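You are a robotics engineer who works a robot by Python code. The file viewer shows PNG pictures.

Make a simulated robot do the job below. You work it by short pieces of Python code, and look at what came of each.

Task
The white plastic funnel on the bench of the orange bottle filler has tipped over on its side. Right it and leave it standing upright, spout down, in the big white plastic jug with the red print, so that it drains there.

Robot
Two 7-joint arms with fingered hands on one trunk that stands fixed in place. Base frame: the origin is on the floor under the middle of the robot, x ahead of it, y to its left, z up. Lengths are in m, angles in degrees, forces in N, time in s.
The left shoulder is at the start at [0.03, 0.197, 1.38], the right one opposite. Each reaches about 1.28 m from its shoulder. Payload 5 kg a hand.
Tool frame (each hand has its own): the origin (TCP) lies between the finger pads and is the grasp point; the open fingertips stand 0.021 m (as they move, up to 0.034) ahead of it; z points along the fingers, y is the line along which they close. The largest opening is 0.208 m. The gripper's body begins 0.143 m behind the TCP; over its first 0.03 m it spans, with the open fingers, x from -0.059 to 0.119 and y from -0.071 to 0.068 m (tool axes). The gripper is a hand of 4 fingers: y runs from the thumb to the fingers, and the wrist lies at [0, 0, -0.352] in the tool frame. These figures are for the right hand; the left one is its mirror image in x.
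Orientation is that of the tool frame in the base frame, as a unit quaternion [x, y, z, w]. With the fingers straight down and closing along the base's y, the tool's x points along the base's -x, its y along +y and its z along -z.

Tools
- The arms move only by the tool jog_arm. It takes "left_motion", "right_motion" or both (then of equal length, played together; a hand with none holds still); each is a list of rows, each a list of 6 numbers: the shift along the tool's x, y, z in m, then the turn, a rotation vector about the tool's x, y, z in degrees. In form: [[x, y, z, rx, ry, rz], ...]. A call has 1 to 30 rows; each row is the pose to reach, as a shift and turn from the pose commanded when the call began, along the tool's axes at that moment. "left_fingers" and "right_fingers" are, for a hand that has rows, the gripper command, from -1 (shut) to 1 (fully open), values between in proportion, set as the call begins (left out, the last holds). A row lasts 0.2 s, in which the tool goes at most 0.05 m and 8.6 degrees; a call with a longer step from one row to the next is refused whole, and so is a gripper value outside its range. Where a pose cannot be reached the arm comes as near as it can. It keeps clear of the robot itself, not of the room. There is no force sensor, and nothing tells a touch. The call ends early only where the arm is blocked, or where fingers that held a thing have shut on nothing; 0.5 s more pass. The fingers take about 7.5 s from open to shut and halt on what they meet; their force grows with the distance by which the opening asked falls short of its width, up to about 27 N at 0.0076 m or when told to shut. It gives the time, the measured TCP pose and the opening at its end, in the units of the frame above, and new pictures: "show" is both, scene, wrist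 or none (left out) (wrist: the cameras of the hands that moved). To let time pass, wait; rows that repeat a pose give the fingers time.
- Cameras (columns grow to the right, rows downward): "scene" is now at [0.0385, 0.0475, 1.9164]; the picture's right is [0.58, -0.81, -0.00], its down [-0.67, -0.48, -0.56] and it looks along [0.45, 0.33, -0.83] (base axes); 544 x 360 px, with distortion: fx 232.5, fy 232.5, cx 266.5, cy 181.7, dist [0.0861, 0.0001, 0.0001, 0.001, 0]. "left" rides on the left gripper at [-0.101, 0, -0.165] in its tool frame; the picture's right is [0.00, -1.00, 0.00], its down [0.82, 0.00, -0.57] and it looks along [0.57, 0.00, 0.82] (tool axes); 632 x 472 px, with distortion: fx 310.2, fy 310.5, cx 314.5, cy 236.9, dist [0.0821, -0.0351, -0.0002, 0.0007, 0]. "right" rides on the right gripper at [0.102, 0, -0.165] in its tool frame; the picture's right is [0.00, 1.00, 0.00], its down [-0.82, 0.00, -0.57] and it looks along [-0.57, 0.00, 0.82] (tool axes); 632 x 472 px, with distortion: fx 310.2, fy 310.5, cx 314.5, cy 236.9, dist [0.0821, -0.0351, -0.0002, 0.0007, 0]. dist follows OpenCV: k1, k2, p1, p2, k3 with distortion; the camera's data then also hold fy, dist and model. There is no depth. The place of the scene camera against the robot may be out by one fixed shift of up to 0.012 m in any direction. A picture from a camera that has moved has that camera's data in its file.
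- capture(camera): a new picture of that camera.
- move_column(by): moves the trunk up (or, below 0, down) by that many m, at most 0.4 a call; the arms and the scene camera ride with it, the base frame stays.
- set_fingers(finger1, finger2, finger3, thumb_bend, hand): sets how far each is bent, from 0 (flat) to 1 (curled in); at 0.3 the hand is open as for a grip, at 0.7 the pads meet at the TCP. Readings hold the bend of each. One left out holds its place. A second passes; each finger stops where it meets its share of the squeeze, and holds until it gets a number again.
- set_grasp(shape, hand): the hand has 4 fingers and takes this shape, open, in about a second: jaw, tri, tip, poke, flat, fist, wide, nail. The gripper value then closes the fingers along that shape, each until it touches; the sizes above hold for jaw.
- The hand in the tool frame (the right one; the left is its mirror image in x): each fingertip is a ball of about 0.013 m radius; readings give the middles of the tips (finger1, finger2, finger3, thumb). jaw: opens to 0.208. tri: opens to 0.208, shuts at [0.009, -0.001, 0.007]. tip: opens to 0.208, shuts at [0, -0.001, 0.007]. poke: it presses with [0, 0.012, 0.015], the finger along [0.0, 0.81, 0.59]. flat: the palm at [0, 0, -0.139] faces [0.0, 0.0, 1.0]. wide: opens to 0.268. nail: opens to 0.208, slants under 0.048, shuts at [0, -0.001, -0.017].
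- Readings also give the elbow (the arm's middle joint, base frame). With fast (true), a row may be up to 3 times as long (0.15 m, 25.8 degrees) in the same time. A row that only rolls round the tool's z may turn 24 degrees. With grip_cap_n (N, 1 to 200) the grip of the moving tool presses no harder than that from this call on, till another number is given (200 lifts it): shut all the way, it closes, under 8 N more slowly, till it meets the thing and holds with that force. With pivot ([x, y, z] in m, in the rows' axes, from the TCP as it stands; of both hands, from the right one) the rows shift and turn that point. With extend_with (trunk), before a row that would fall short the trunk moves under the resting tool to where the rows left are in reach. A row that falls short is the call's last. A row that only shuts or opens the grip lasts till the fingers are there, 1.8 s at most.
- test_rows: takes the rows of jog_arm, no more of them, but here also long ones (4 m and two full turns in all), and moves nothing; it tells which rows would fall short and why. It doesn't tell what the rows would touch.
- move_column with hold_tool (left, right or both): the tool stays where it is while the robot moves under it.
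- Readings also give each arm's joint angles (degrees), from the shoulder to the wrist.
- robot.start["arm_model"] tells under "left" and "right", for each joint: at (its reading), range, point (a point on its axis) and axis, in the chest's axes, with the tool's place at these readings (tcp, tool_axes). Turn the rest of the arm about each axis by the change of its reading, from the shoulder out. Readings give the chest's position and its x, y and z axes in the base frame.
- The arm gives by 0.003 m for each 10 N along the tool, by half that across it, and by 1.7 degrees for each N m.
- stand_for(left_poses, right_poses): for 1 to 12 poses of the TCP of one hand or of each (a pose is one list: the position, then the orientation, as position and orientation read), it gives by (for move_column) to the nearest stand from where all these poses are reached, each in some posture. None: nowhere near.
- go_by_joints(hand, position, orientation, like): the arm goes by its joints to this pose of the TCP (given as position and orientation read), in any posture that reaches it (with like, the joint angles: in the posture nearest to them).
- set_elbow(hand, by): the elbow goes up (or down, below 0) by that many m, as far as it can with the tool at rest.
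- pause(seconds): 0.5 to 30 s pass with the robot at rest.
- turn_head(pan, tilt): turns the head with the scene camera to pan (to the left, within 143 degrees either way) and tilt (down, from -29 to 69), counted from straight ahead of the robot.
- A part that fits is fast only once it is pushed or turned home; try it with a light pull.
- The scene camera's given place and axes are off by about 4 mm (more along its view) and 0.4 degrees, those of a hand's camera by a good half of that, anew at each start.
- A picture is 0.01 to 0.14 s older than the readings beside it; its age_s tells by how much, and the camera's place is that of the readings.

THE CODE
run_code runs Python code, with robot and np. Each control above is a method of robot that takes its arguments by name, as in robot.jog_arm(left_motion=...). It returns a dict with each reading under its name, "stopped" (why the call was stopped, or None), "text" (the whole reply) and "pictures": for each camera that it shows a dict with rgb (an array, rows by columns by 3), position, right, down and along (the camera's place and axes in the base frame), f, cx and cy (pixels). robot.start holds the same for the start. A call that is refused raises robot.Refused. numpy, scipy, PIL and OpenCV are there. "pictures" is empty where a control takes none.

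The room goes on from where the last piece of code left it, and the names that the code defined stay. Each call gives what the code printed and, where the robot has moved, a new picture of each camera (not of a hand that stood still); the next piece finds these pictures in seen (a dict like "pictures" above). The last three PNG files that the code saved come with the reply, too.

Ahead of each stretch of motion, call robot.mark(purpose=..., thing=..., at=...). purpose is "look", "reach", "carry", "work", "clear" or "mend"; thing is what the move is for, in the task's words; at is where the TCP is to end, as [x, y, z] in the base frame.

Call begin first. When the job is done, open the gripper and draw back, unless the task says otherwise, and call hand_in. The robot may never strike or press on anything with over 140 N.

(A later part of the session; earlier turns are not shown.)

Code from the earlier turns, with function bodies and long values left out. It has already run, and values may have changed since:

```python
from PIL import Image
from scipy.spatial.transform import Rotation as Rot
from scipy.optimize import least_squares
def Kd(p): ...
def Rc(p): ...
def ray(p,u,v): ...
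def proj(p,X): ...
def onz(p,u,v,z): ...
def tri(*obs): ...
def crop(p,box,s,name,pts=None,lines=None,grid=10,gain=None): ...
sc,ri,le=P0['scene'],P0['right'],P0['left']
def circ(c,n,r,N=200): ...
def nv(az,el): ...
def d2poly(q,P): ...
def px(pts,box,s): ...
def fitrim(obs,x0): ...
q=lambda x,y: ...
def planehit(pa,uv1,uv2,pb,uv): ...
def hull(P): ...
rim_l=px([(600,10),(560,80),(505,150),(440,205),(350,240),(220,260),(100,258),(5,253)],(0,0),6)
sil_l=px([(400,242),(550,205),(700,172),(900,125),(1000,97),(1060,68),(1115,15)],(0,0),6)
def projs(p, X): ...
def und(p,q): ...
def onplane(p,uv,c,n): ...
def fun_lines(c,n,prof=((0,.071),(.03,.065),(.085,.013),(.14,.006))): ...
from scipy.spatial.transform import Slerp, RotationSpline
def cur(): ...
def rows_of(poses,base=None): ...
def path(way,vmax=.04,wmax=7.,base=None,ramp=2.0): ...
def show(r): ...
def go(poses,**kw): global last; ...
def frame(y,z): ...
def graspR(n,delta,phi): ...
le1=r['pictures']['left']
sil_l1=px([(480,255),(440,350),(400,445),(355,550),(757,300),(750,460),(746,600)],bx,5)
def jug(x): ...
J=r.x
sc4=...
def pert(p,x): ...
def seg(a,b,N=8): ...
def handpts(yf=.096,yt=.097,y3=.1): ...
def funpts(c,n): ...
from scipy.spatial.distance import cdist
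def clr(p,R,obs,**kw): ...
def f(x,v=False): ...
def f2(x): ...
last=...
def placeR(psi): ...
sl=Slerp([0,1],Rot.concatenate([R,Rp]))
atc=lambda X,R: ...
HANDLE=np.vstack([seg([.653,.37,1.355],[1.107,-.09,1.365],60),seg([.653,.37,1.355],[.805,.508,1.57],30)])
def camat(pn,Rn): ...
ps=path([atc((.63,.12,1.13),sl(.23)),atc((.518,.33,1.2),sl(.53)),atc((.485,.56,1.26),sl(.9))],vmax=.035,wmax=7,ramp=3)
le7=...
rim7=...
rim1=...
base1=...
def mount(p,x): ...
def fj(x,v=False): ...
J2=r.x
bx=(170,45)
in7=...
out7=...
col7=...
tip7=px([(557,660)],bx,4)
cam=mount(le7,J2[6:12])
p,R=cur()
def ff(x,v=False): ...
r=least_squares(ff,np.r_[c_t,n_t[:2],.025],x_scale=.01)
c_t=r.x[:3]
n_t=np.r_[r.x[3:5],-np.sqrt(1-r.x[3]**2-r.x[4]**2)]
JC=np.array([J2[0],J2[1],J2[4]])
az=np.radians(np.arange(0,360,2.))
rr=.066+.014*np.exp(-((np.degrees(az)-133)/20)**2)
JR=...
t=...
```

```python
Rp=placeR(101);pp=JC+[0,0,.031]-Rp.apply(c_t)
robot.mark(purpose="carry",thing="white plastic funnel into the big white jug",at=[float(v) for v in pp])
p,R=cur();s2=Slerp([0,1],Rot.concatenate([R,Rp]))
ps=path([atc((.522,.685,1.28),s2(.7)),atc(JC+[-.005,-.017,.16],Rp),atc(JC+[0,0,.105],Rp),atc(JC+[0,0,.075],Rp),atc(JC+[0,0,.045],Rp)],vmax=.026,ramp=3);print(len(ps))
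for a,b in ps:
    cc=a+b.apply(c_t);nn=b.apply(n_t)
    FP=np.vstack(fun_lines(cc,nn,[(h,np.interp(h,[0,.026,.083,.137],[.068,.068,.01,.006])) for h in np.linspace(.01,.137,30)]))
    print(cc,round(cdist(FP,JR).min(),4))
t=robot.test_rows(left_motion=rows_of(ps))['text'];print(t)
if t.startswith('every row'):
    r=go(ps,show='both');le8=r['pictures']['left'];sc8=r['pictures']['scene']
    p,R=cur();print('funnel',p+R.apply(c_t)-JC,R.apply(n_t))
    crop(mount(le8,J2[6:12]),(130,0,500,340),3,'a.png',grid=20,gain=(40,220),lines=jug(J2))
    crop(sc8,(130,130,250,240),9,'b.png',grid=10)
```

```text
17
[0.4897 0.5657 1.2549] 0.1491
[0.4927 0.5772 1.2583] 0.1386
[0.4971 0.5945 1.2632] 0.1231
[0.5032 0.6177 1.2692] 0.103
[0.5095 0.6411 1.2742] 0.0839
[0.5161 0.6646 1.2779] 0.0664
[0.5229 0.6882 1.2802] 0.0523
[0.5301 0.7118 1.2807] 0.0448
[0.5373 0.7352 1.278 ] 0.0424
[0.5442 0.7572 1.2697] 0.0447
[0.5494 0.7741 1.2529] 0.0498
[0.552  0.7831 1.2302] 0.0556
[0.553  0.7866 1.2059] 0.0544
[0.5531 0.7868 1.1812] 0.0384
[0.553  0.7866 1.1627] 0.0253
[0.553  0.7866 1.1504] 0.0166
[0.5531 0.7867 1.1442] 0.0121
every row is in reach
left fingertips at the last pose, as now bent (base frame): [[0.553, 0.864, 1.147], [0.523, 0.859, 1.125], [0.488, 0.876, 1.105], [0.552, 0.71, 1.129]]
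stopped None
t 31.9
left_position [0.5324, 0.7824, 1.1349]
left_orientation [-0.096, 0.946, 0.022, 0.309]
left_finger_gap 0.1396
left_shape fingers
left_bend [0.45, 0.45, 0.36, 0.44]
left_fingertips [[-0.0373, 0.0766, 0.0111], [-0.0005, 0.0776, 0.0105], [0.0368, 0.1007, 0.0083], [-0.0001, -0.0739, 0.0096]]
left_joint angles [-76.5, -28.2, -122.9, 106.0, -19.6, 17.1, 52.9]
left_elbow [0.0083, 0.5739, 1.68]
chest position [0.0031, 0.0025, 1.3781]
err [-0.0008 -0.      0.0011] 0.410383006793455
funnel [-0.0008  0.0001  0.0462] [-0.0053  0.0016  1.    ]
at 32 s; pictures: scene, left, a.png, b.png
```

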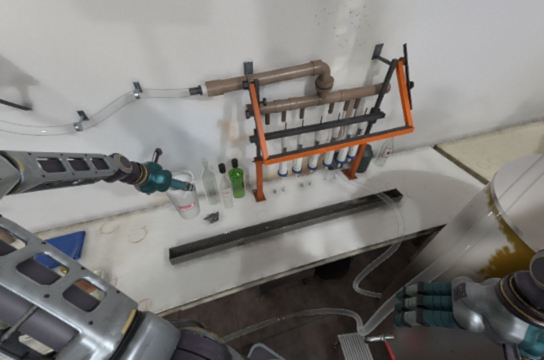

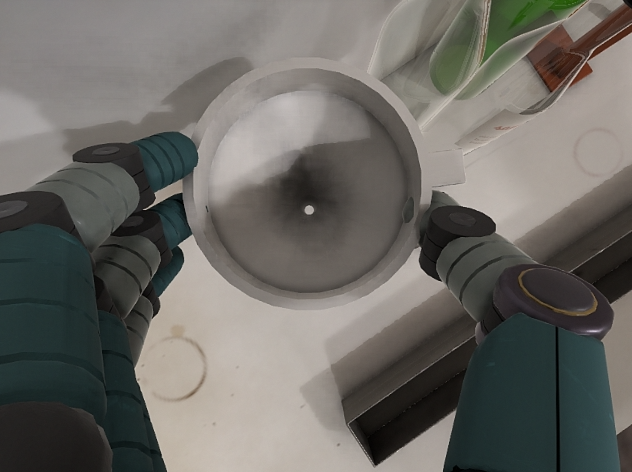

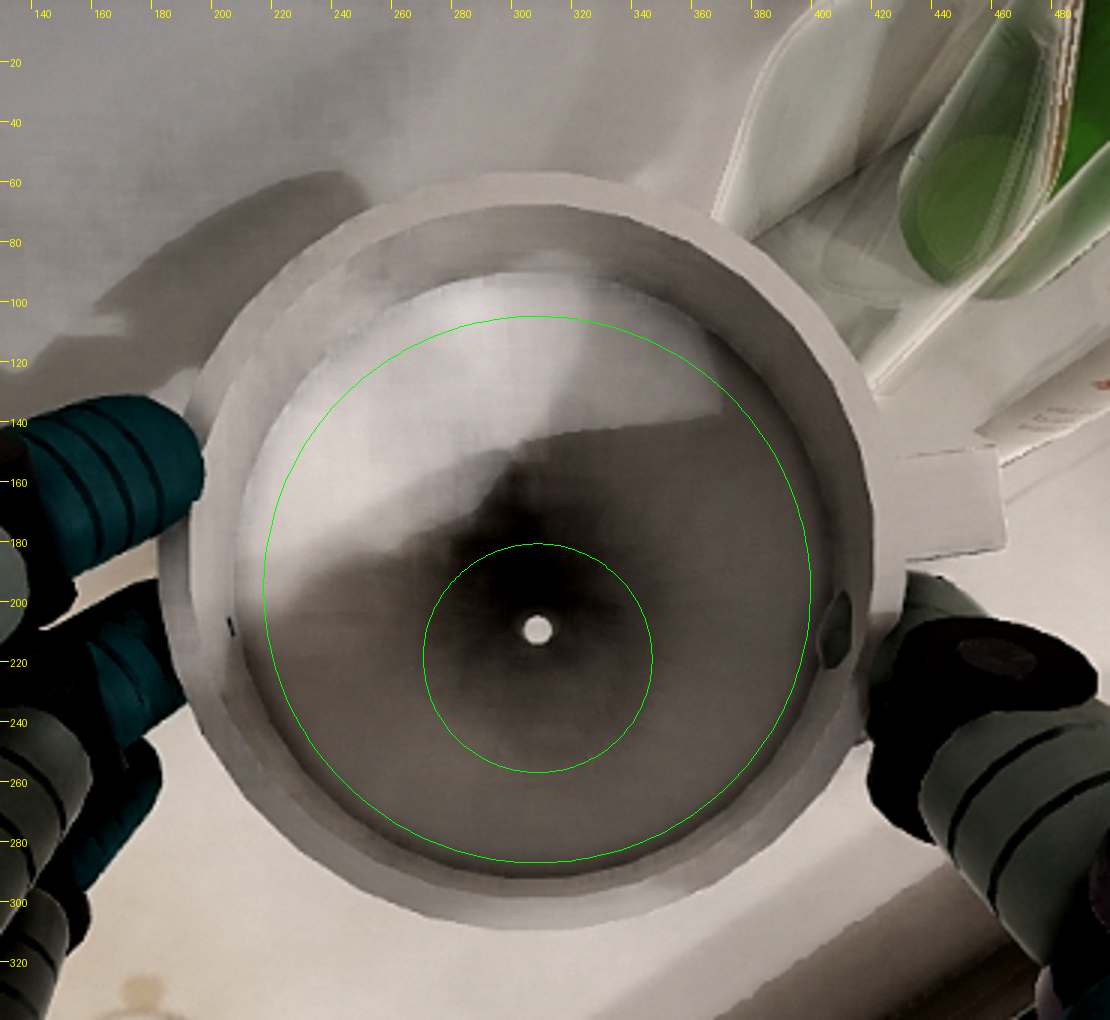

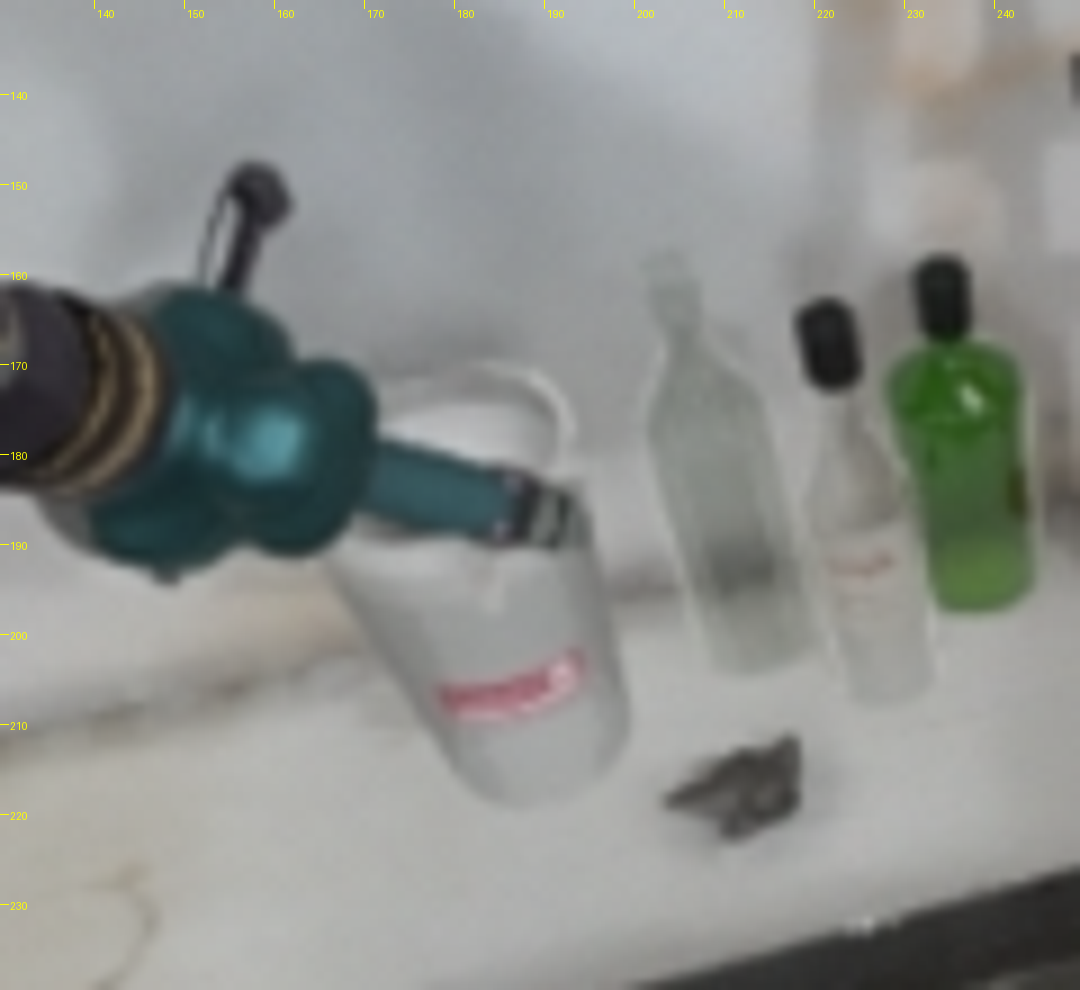

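```python
c8=mount(le8,J2[6:12]);c7=pert(mount(le7,J2[6:12]),J2[24:30]);c1=pert(mount(le1,J2[6:12]),J2[18:24]);c0=pert(mount(le,J2[6:12]),J2[12:18])
Xf=tri((c0,248,181),(c1,372.7,279.5))[0];Xs=onz(c1,337.7,336.6,.8985)
ring=[onz(c1,*uv,.8985) for uv in px([(1060,425),(1100,380),(1160,370),(1215,390),(1231,425)],(130,250),5)]
print(proj(c8,np.array([J2[30:33],Xf,Xs])))
crop(c8,(130,310,410,472),5,'a.png',pts=[J2[30:33],Xf,Xs]+ring,gain=(0,220))
```

```text
[[372.145  465.368 ]
 [343.849  421.0032]
 [178.0048 329.2537]]
at 32 s; pictures: a.png
```

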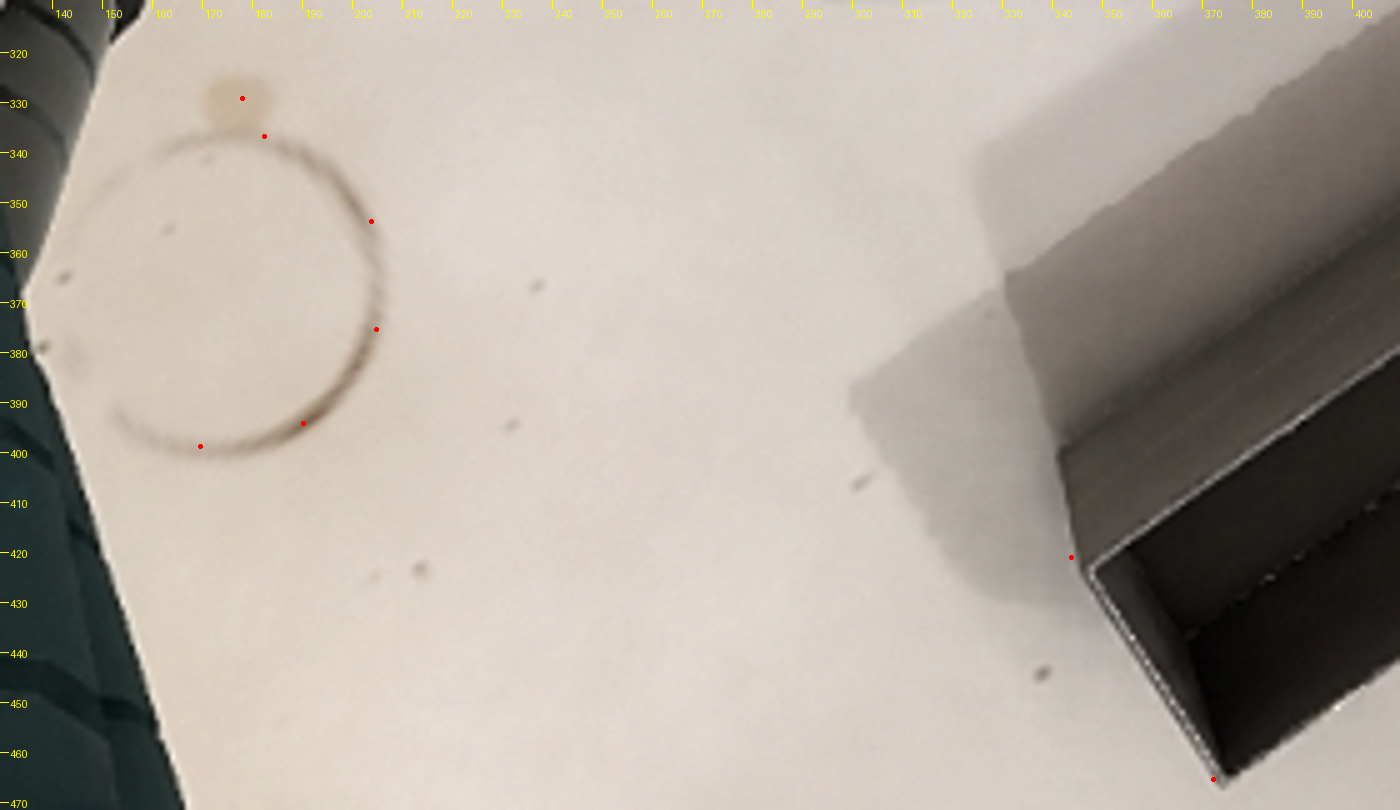

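```python
ps=path([atc(JC+[0,0,.0305],Rp)],vmax=.006,ramp=1);print(len(ps))
r=go(ps,show='both');le9=r['pictures']['left'];sc9=r['pictures']['scene']
p,R=cur();print('funnel',p+R.apply(c_t)-JC,R.apply(n_t))
cc=p+R.apply(c_t);nn=R.apply(n_t)
crop(mount(le9,J2[6:12]),(130,20,500,340),3,'a.png',grid=20,gain=(40,220),lines=fun_lines(cc,nn,((0,.066),(.135,.0045))))
crop(sc9,(130,130,250,240),9,'b.png',grid=10)
```

```text
4
stopped None
t 33.0
left_position [0.5341, 0.7815, 1.1218]
left_orientation [-0.09, 0.947, 0.024, 0.309]
left_finger_gap 0.1396
left_shape fingers
left_bend [0.45, 0.45, 0.36, 0.44]
left_fingertips [[-0.0373, 0.0766, 0.0111], [-0.0005, 0.0776, 0.0105], [0.0368, 0.1007, 0.0083], [-0.0001, -0.0739, 0.0096]]
left_joint angles [-77.9, -29.1, -124.5, 106.0, -20.7, 16.1, 52.8]
left_elbow [0.0111, 0.5758, 1.6729]
chest position [0.003, 0.0022, 1.3781]
err [ 0.0009 -0.0009  0.0025] 0.5217712977196316
funnel [ 0.0009 -0.0011  0.0331] [-0.004  -0.0058  1.    ]
at 33 s; pictures: scene, left, a.png, b.png
```

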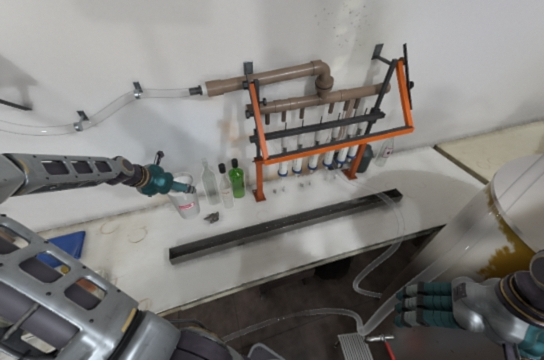

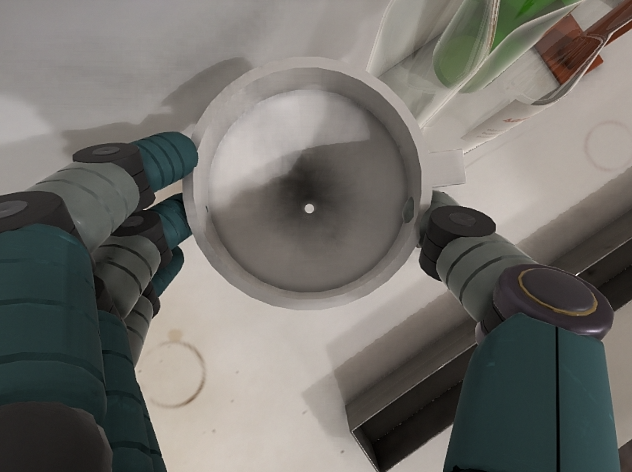

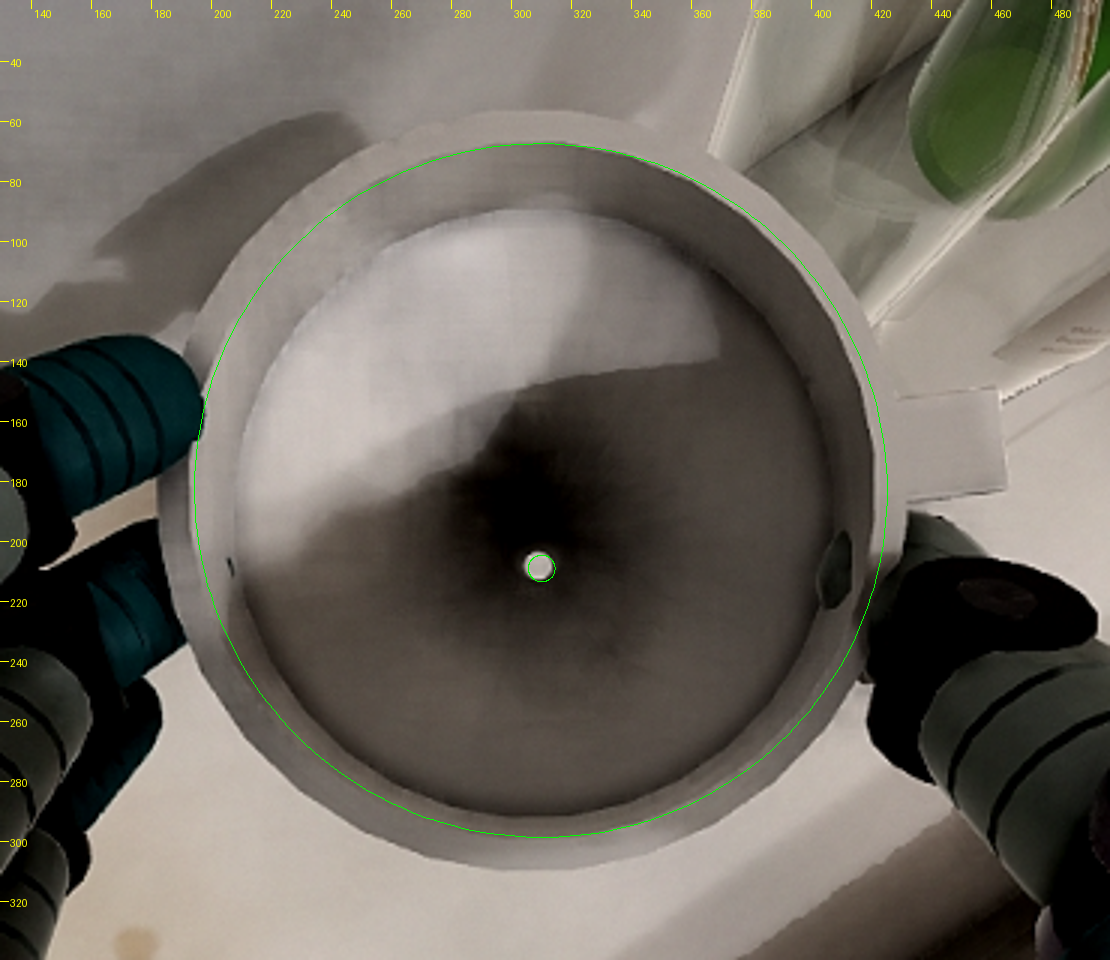

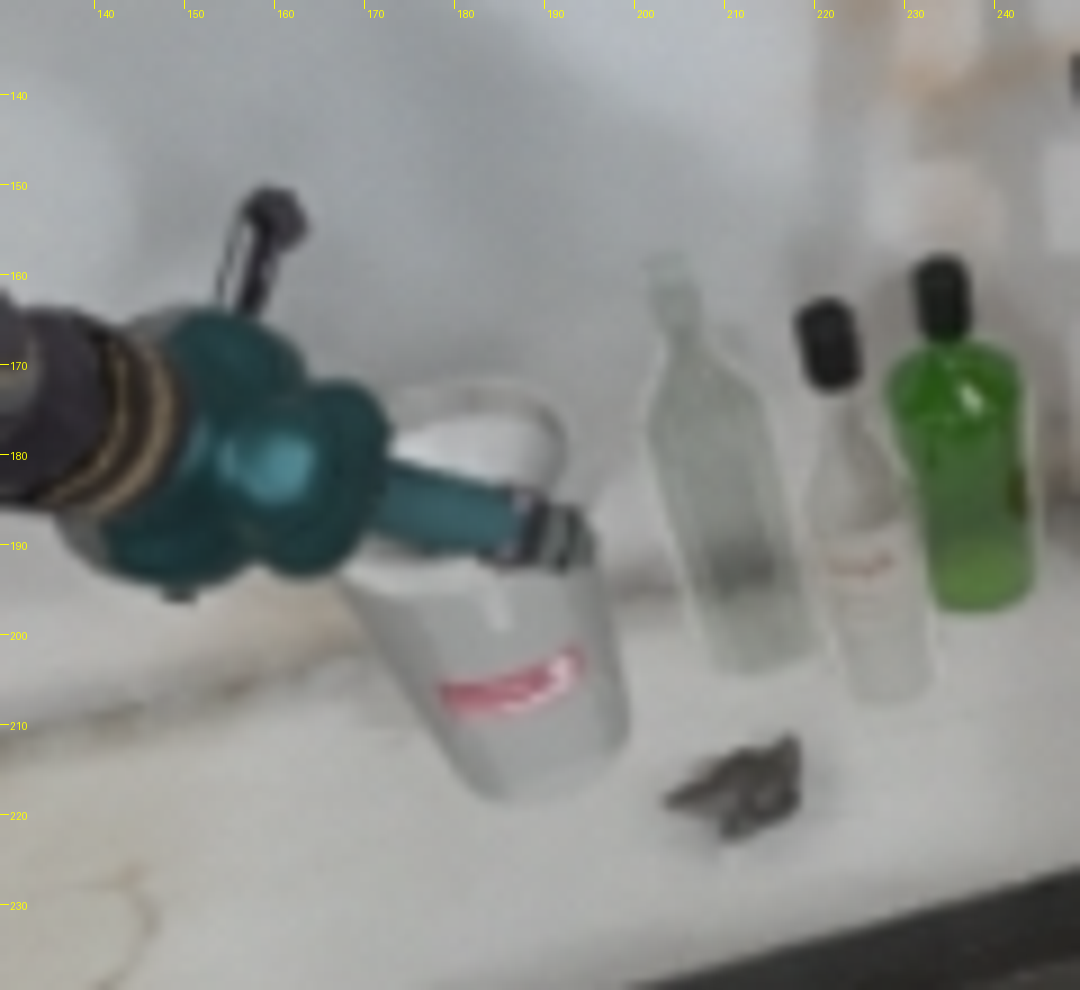

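```python
p,R=cur();pend=p+R.apply([0,0,-.17])+np.array([0,-.03,0])
robot.mark(purpose="clear",thing="white plastic funnel",at=[float(v) for v in pend])
last=robot.set_fingers(finger1=.375,finger2=.375,thumb_bend=.36,hand='left');show(last)
le10=robot.capture(camera='left')['pictures']['left']
crop(mount(le10,J2[6:12]),(100,20,530,340),3,'a.png',grid=20,gain=(40,220),lines=fun_lines(cc,nn,((0,.066),(.135,.0045))))
```

```text
stopped None
t 34.2
left_position [0.5316, 0.7805, 1.1202]
left_orientation [-0.09, 0.947, 0.025, 0.307]
left_finger_gap 0.1817
left_shape fingers
left_bend [0.38, 0.38, 0.36, 0.38]
left_fingertips [[-0.037, 0.096, 0.0091], [-0.0001, 0.0945, 0.0084], [0.0368, 0.1007, 0.0083], [-0.0001, -0.0982, 0.0068]]
left_joint angles [-78.1, -29.1, -124.7, 106.0, -20.8, 16.1, 53.0]
left_elbow [0.013, 0.5727, 1.6725]
chest position [0.0031, 0.0025, 1.3781]
at 34 s; pictures: scene, left, a.png
```

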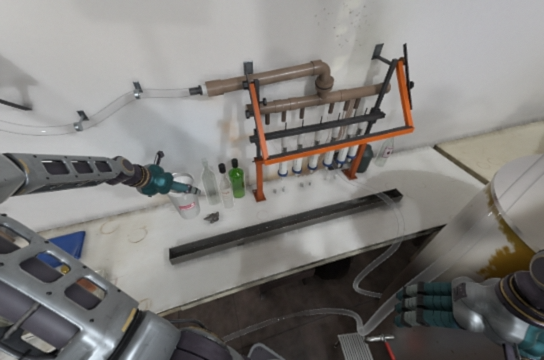

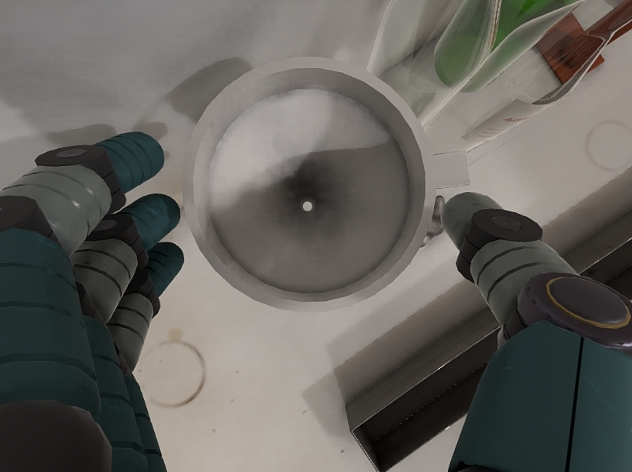

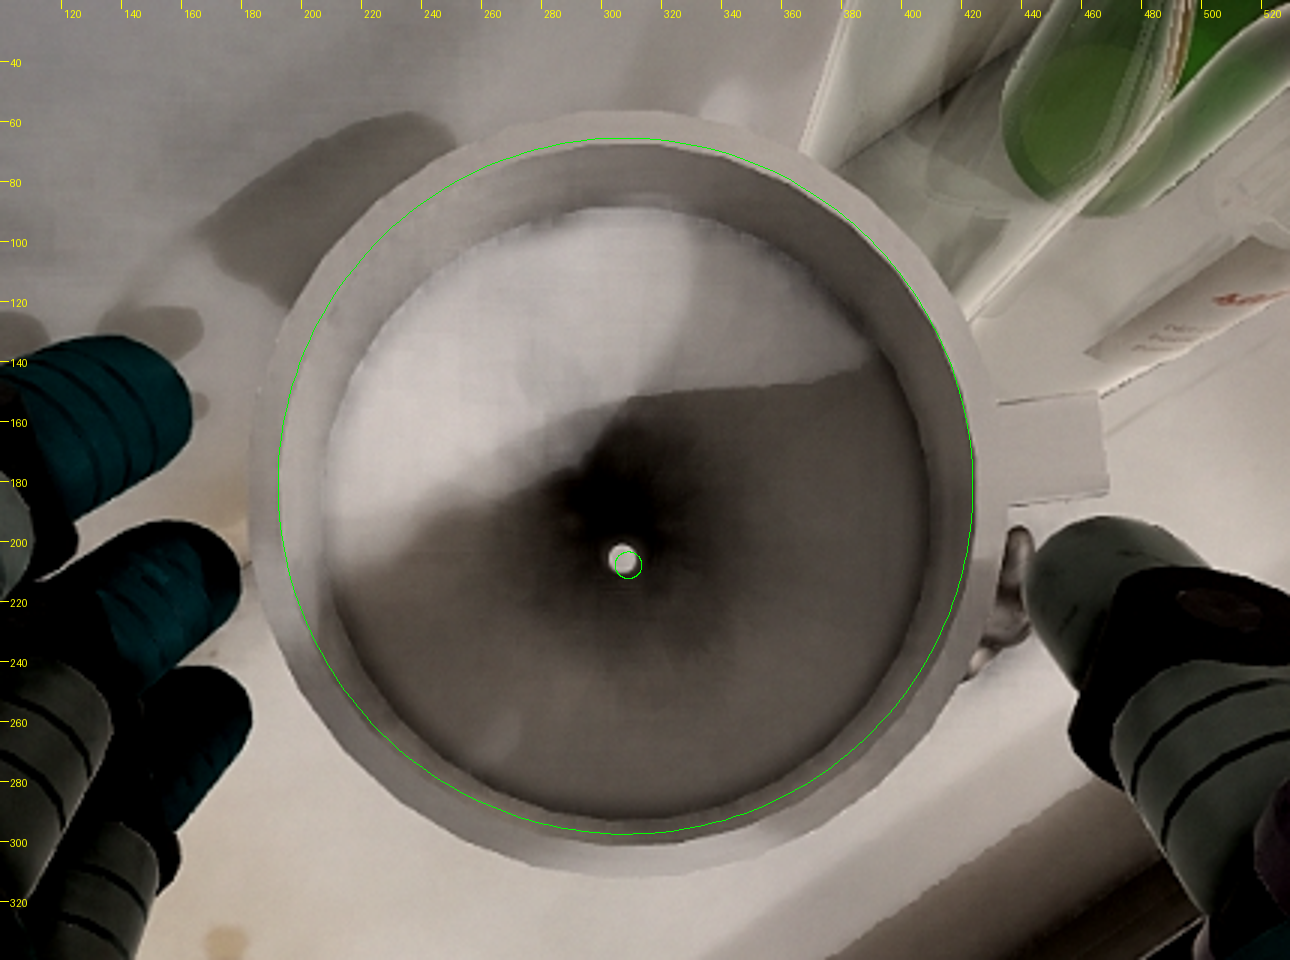

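```python
p,R=cur()
ps=path([(p+R.apply([0,0,-.04]),R),(p+R.apply([0,0,-.08]),R),(pend,R)],vmax=.03,ramp=3);print(len(ps))
t=robot.test_rows(left_motion=rows_of(ps))['text'];print(t)
if t.startswith('every row'):
    r=go(ps,left_fingers=1,show='both');le11=r['pictures']['left'];sc11=r['pictures']['scene']
    crop(mount(le11,J2[6:12]),(170,0,470,260),4,'a.png',grid=20,gain=(40,220),lines=fun_lines(cc,[0,0,1]*np.ones(3),((0,.066),(.082,.008))))
    A=np.hstack([sc4['rgb'][140:240,150:270],sc11['rgb'][140:240,150:270]]);Image.fromarray(A).resize((1680,700),Image.BICUBIC).save('b.png')
```

```text
9
every row is in reach
left fingertips at the last pose, as now bent (base frame): [[0.453, 0.837, 1.272], [0.423, 0.83, 1.252], [0.393, 0.83, 1.229], [0.459, 0.64, 1.255]]
stopped None
t 36.5
left_position [0.4378, 0.7363, 1.2591]
left_orientation [-0.092, 0.948, 0.023, 0.305]
left_finger_gap 0.2076
left_shape tri
left_bend [0.3, 0.3, 0.0, 0.3]
left_fingertips [[-0.0369, 0.1174, 0.0085], [-0.0002, 0.1164, 0.0079], [0.037, 0.1638, -0.0184], [-0.0008, -0.1183, 0.0059]]
left_joint angles [-32.8, -19.1, -82.9, 115.1, -6.7, 26.5, 42.8]
left_elbow [-0.0738, 0.4608, 1.766]
chest position [0.0018, 0.0024, 1.3778]
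err [ 0.0024  0.002  -0.0001] 0.4095973347838427
at 36 s; pictures: scene, left, a.png, b.png
```

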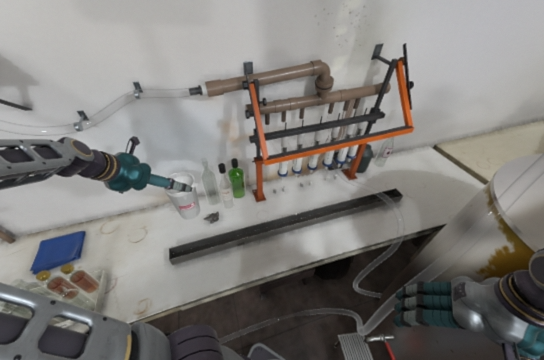

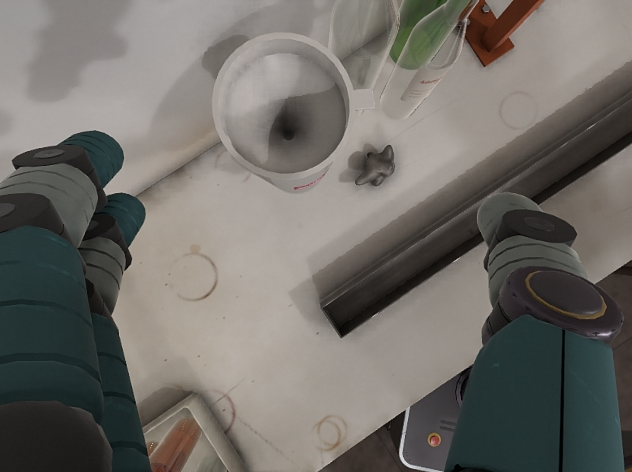

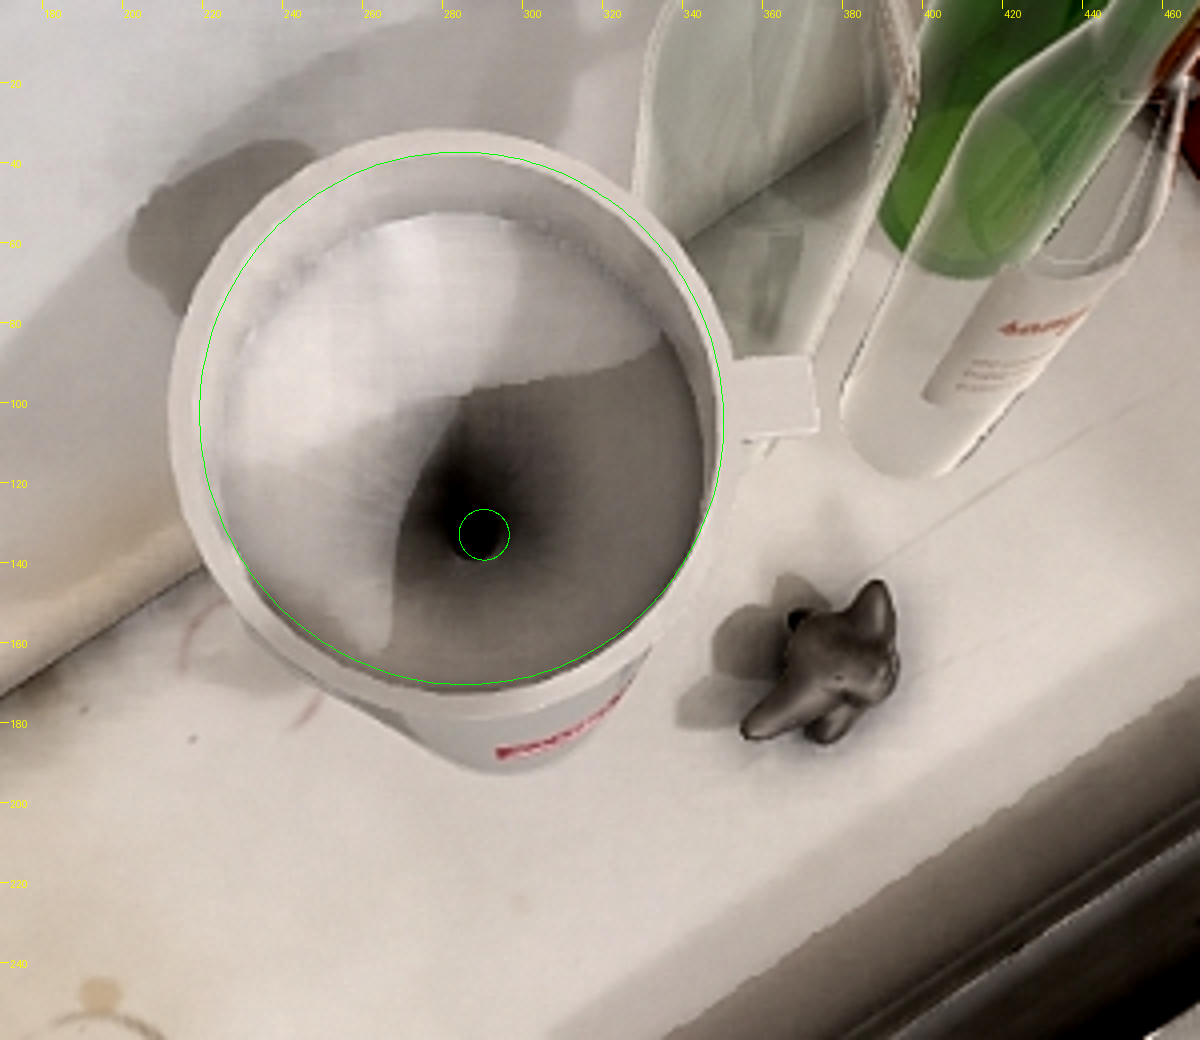

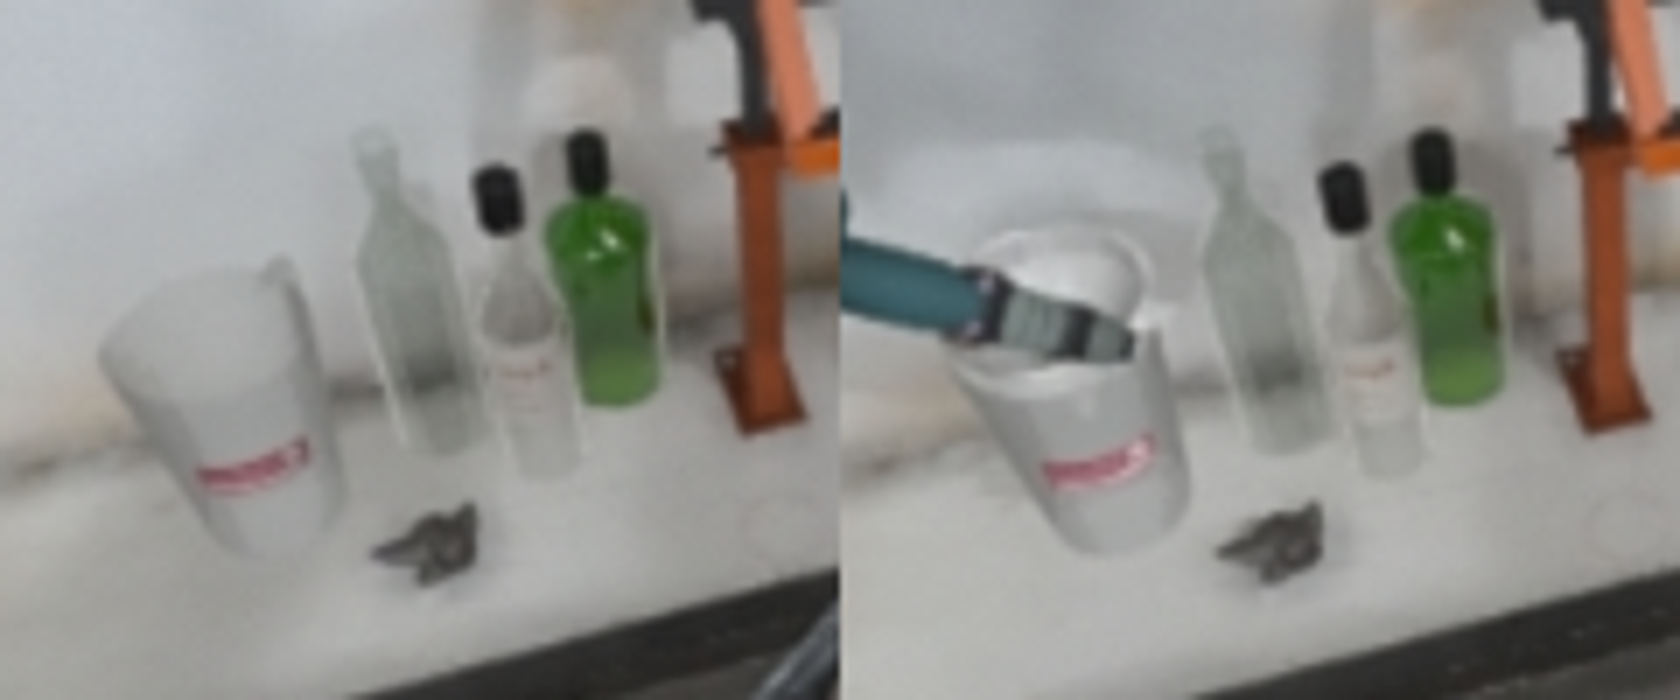

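Request:
hand_in()

```text
Handed in.
```

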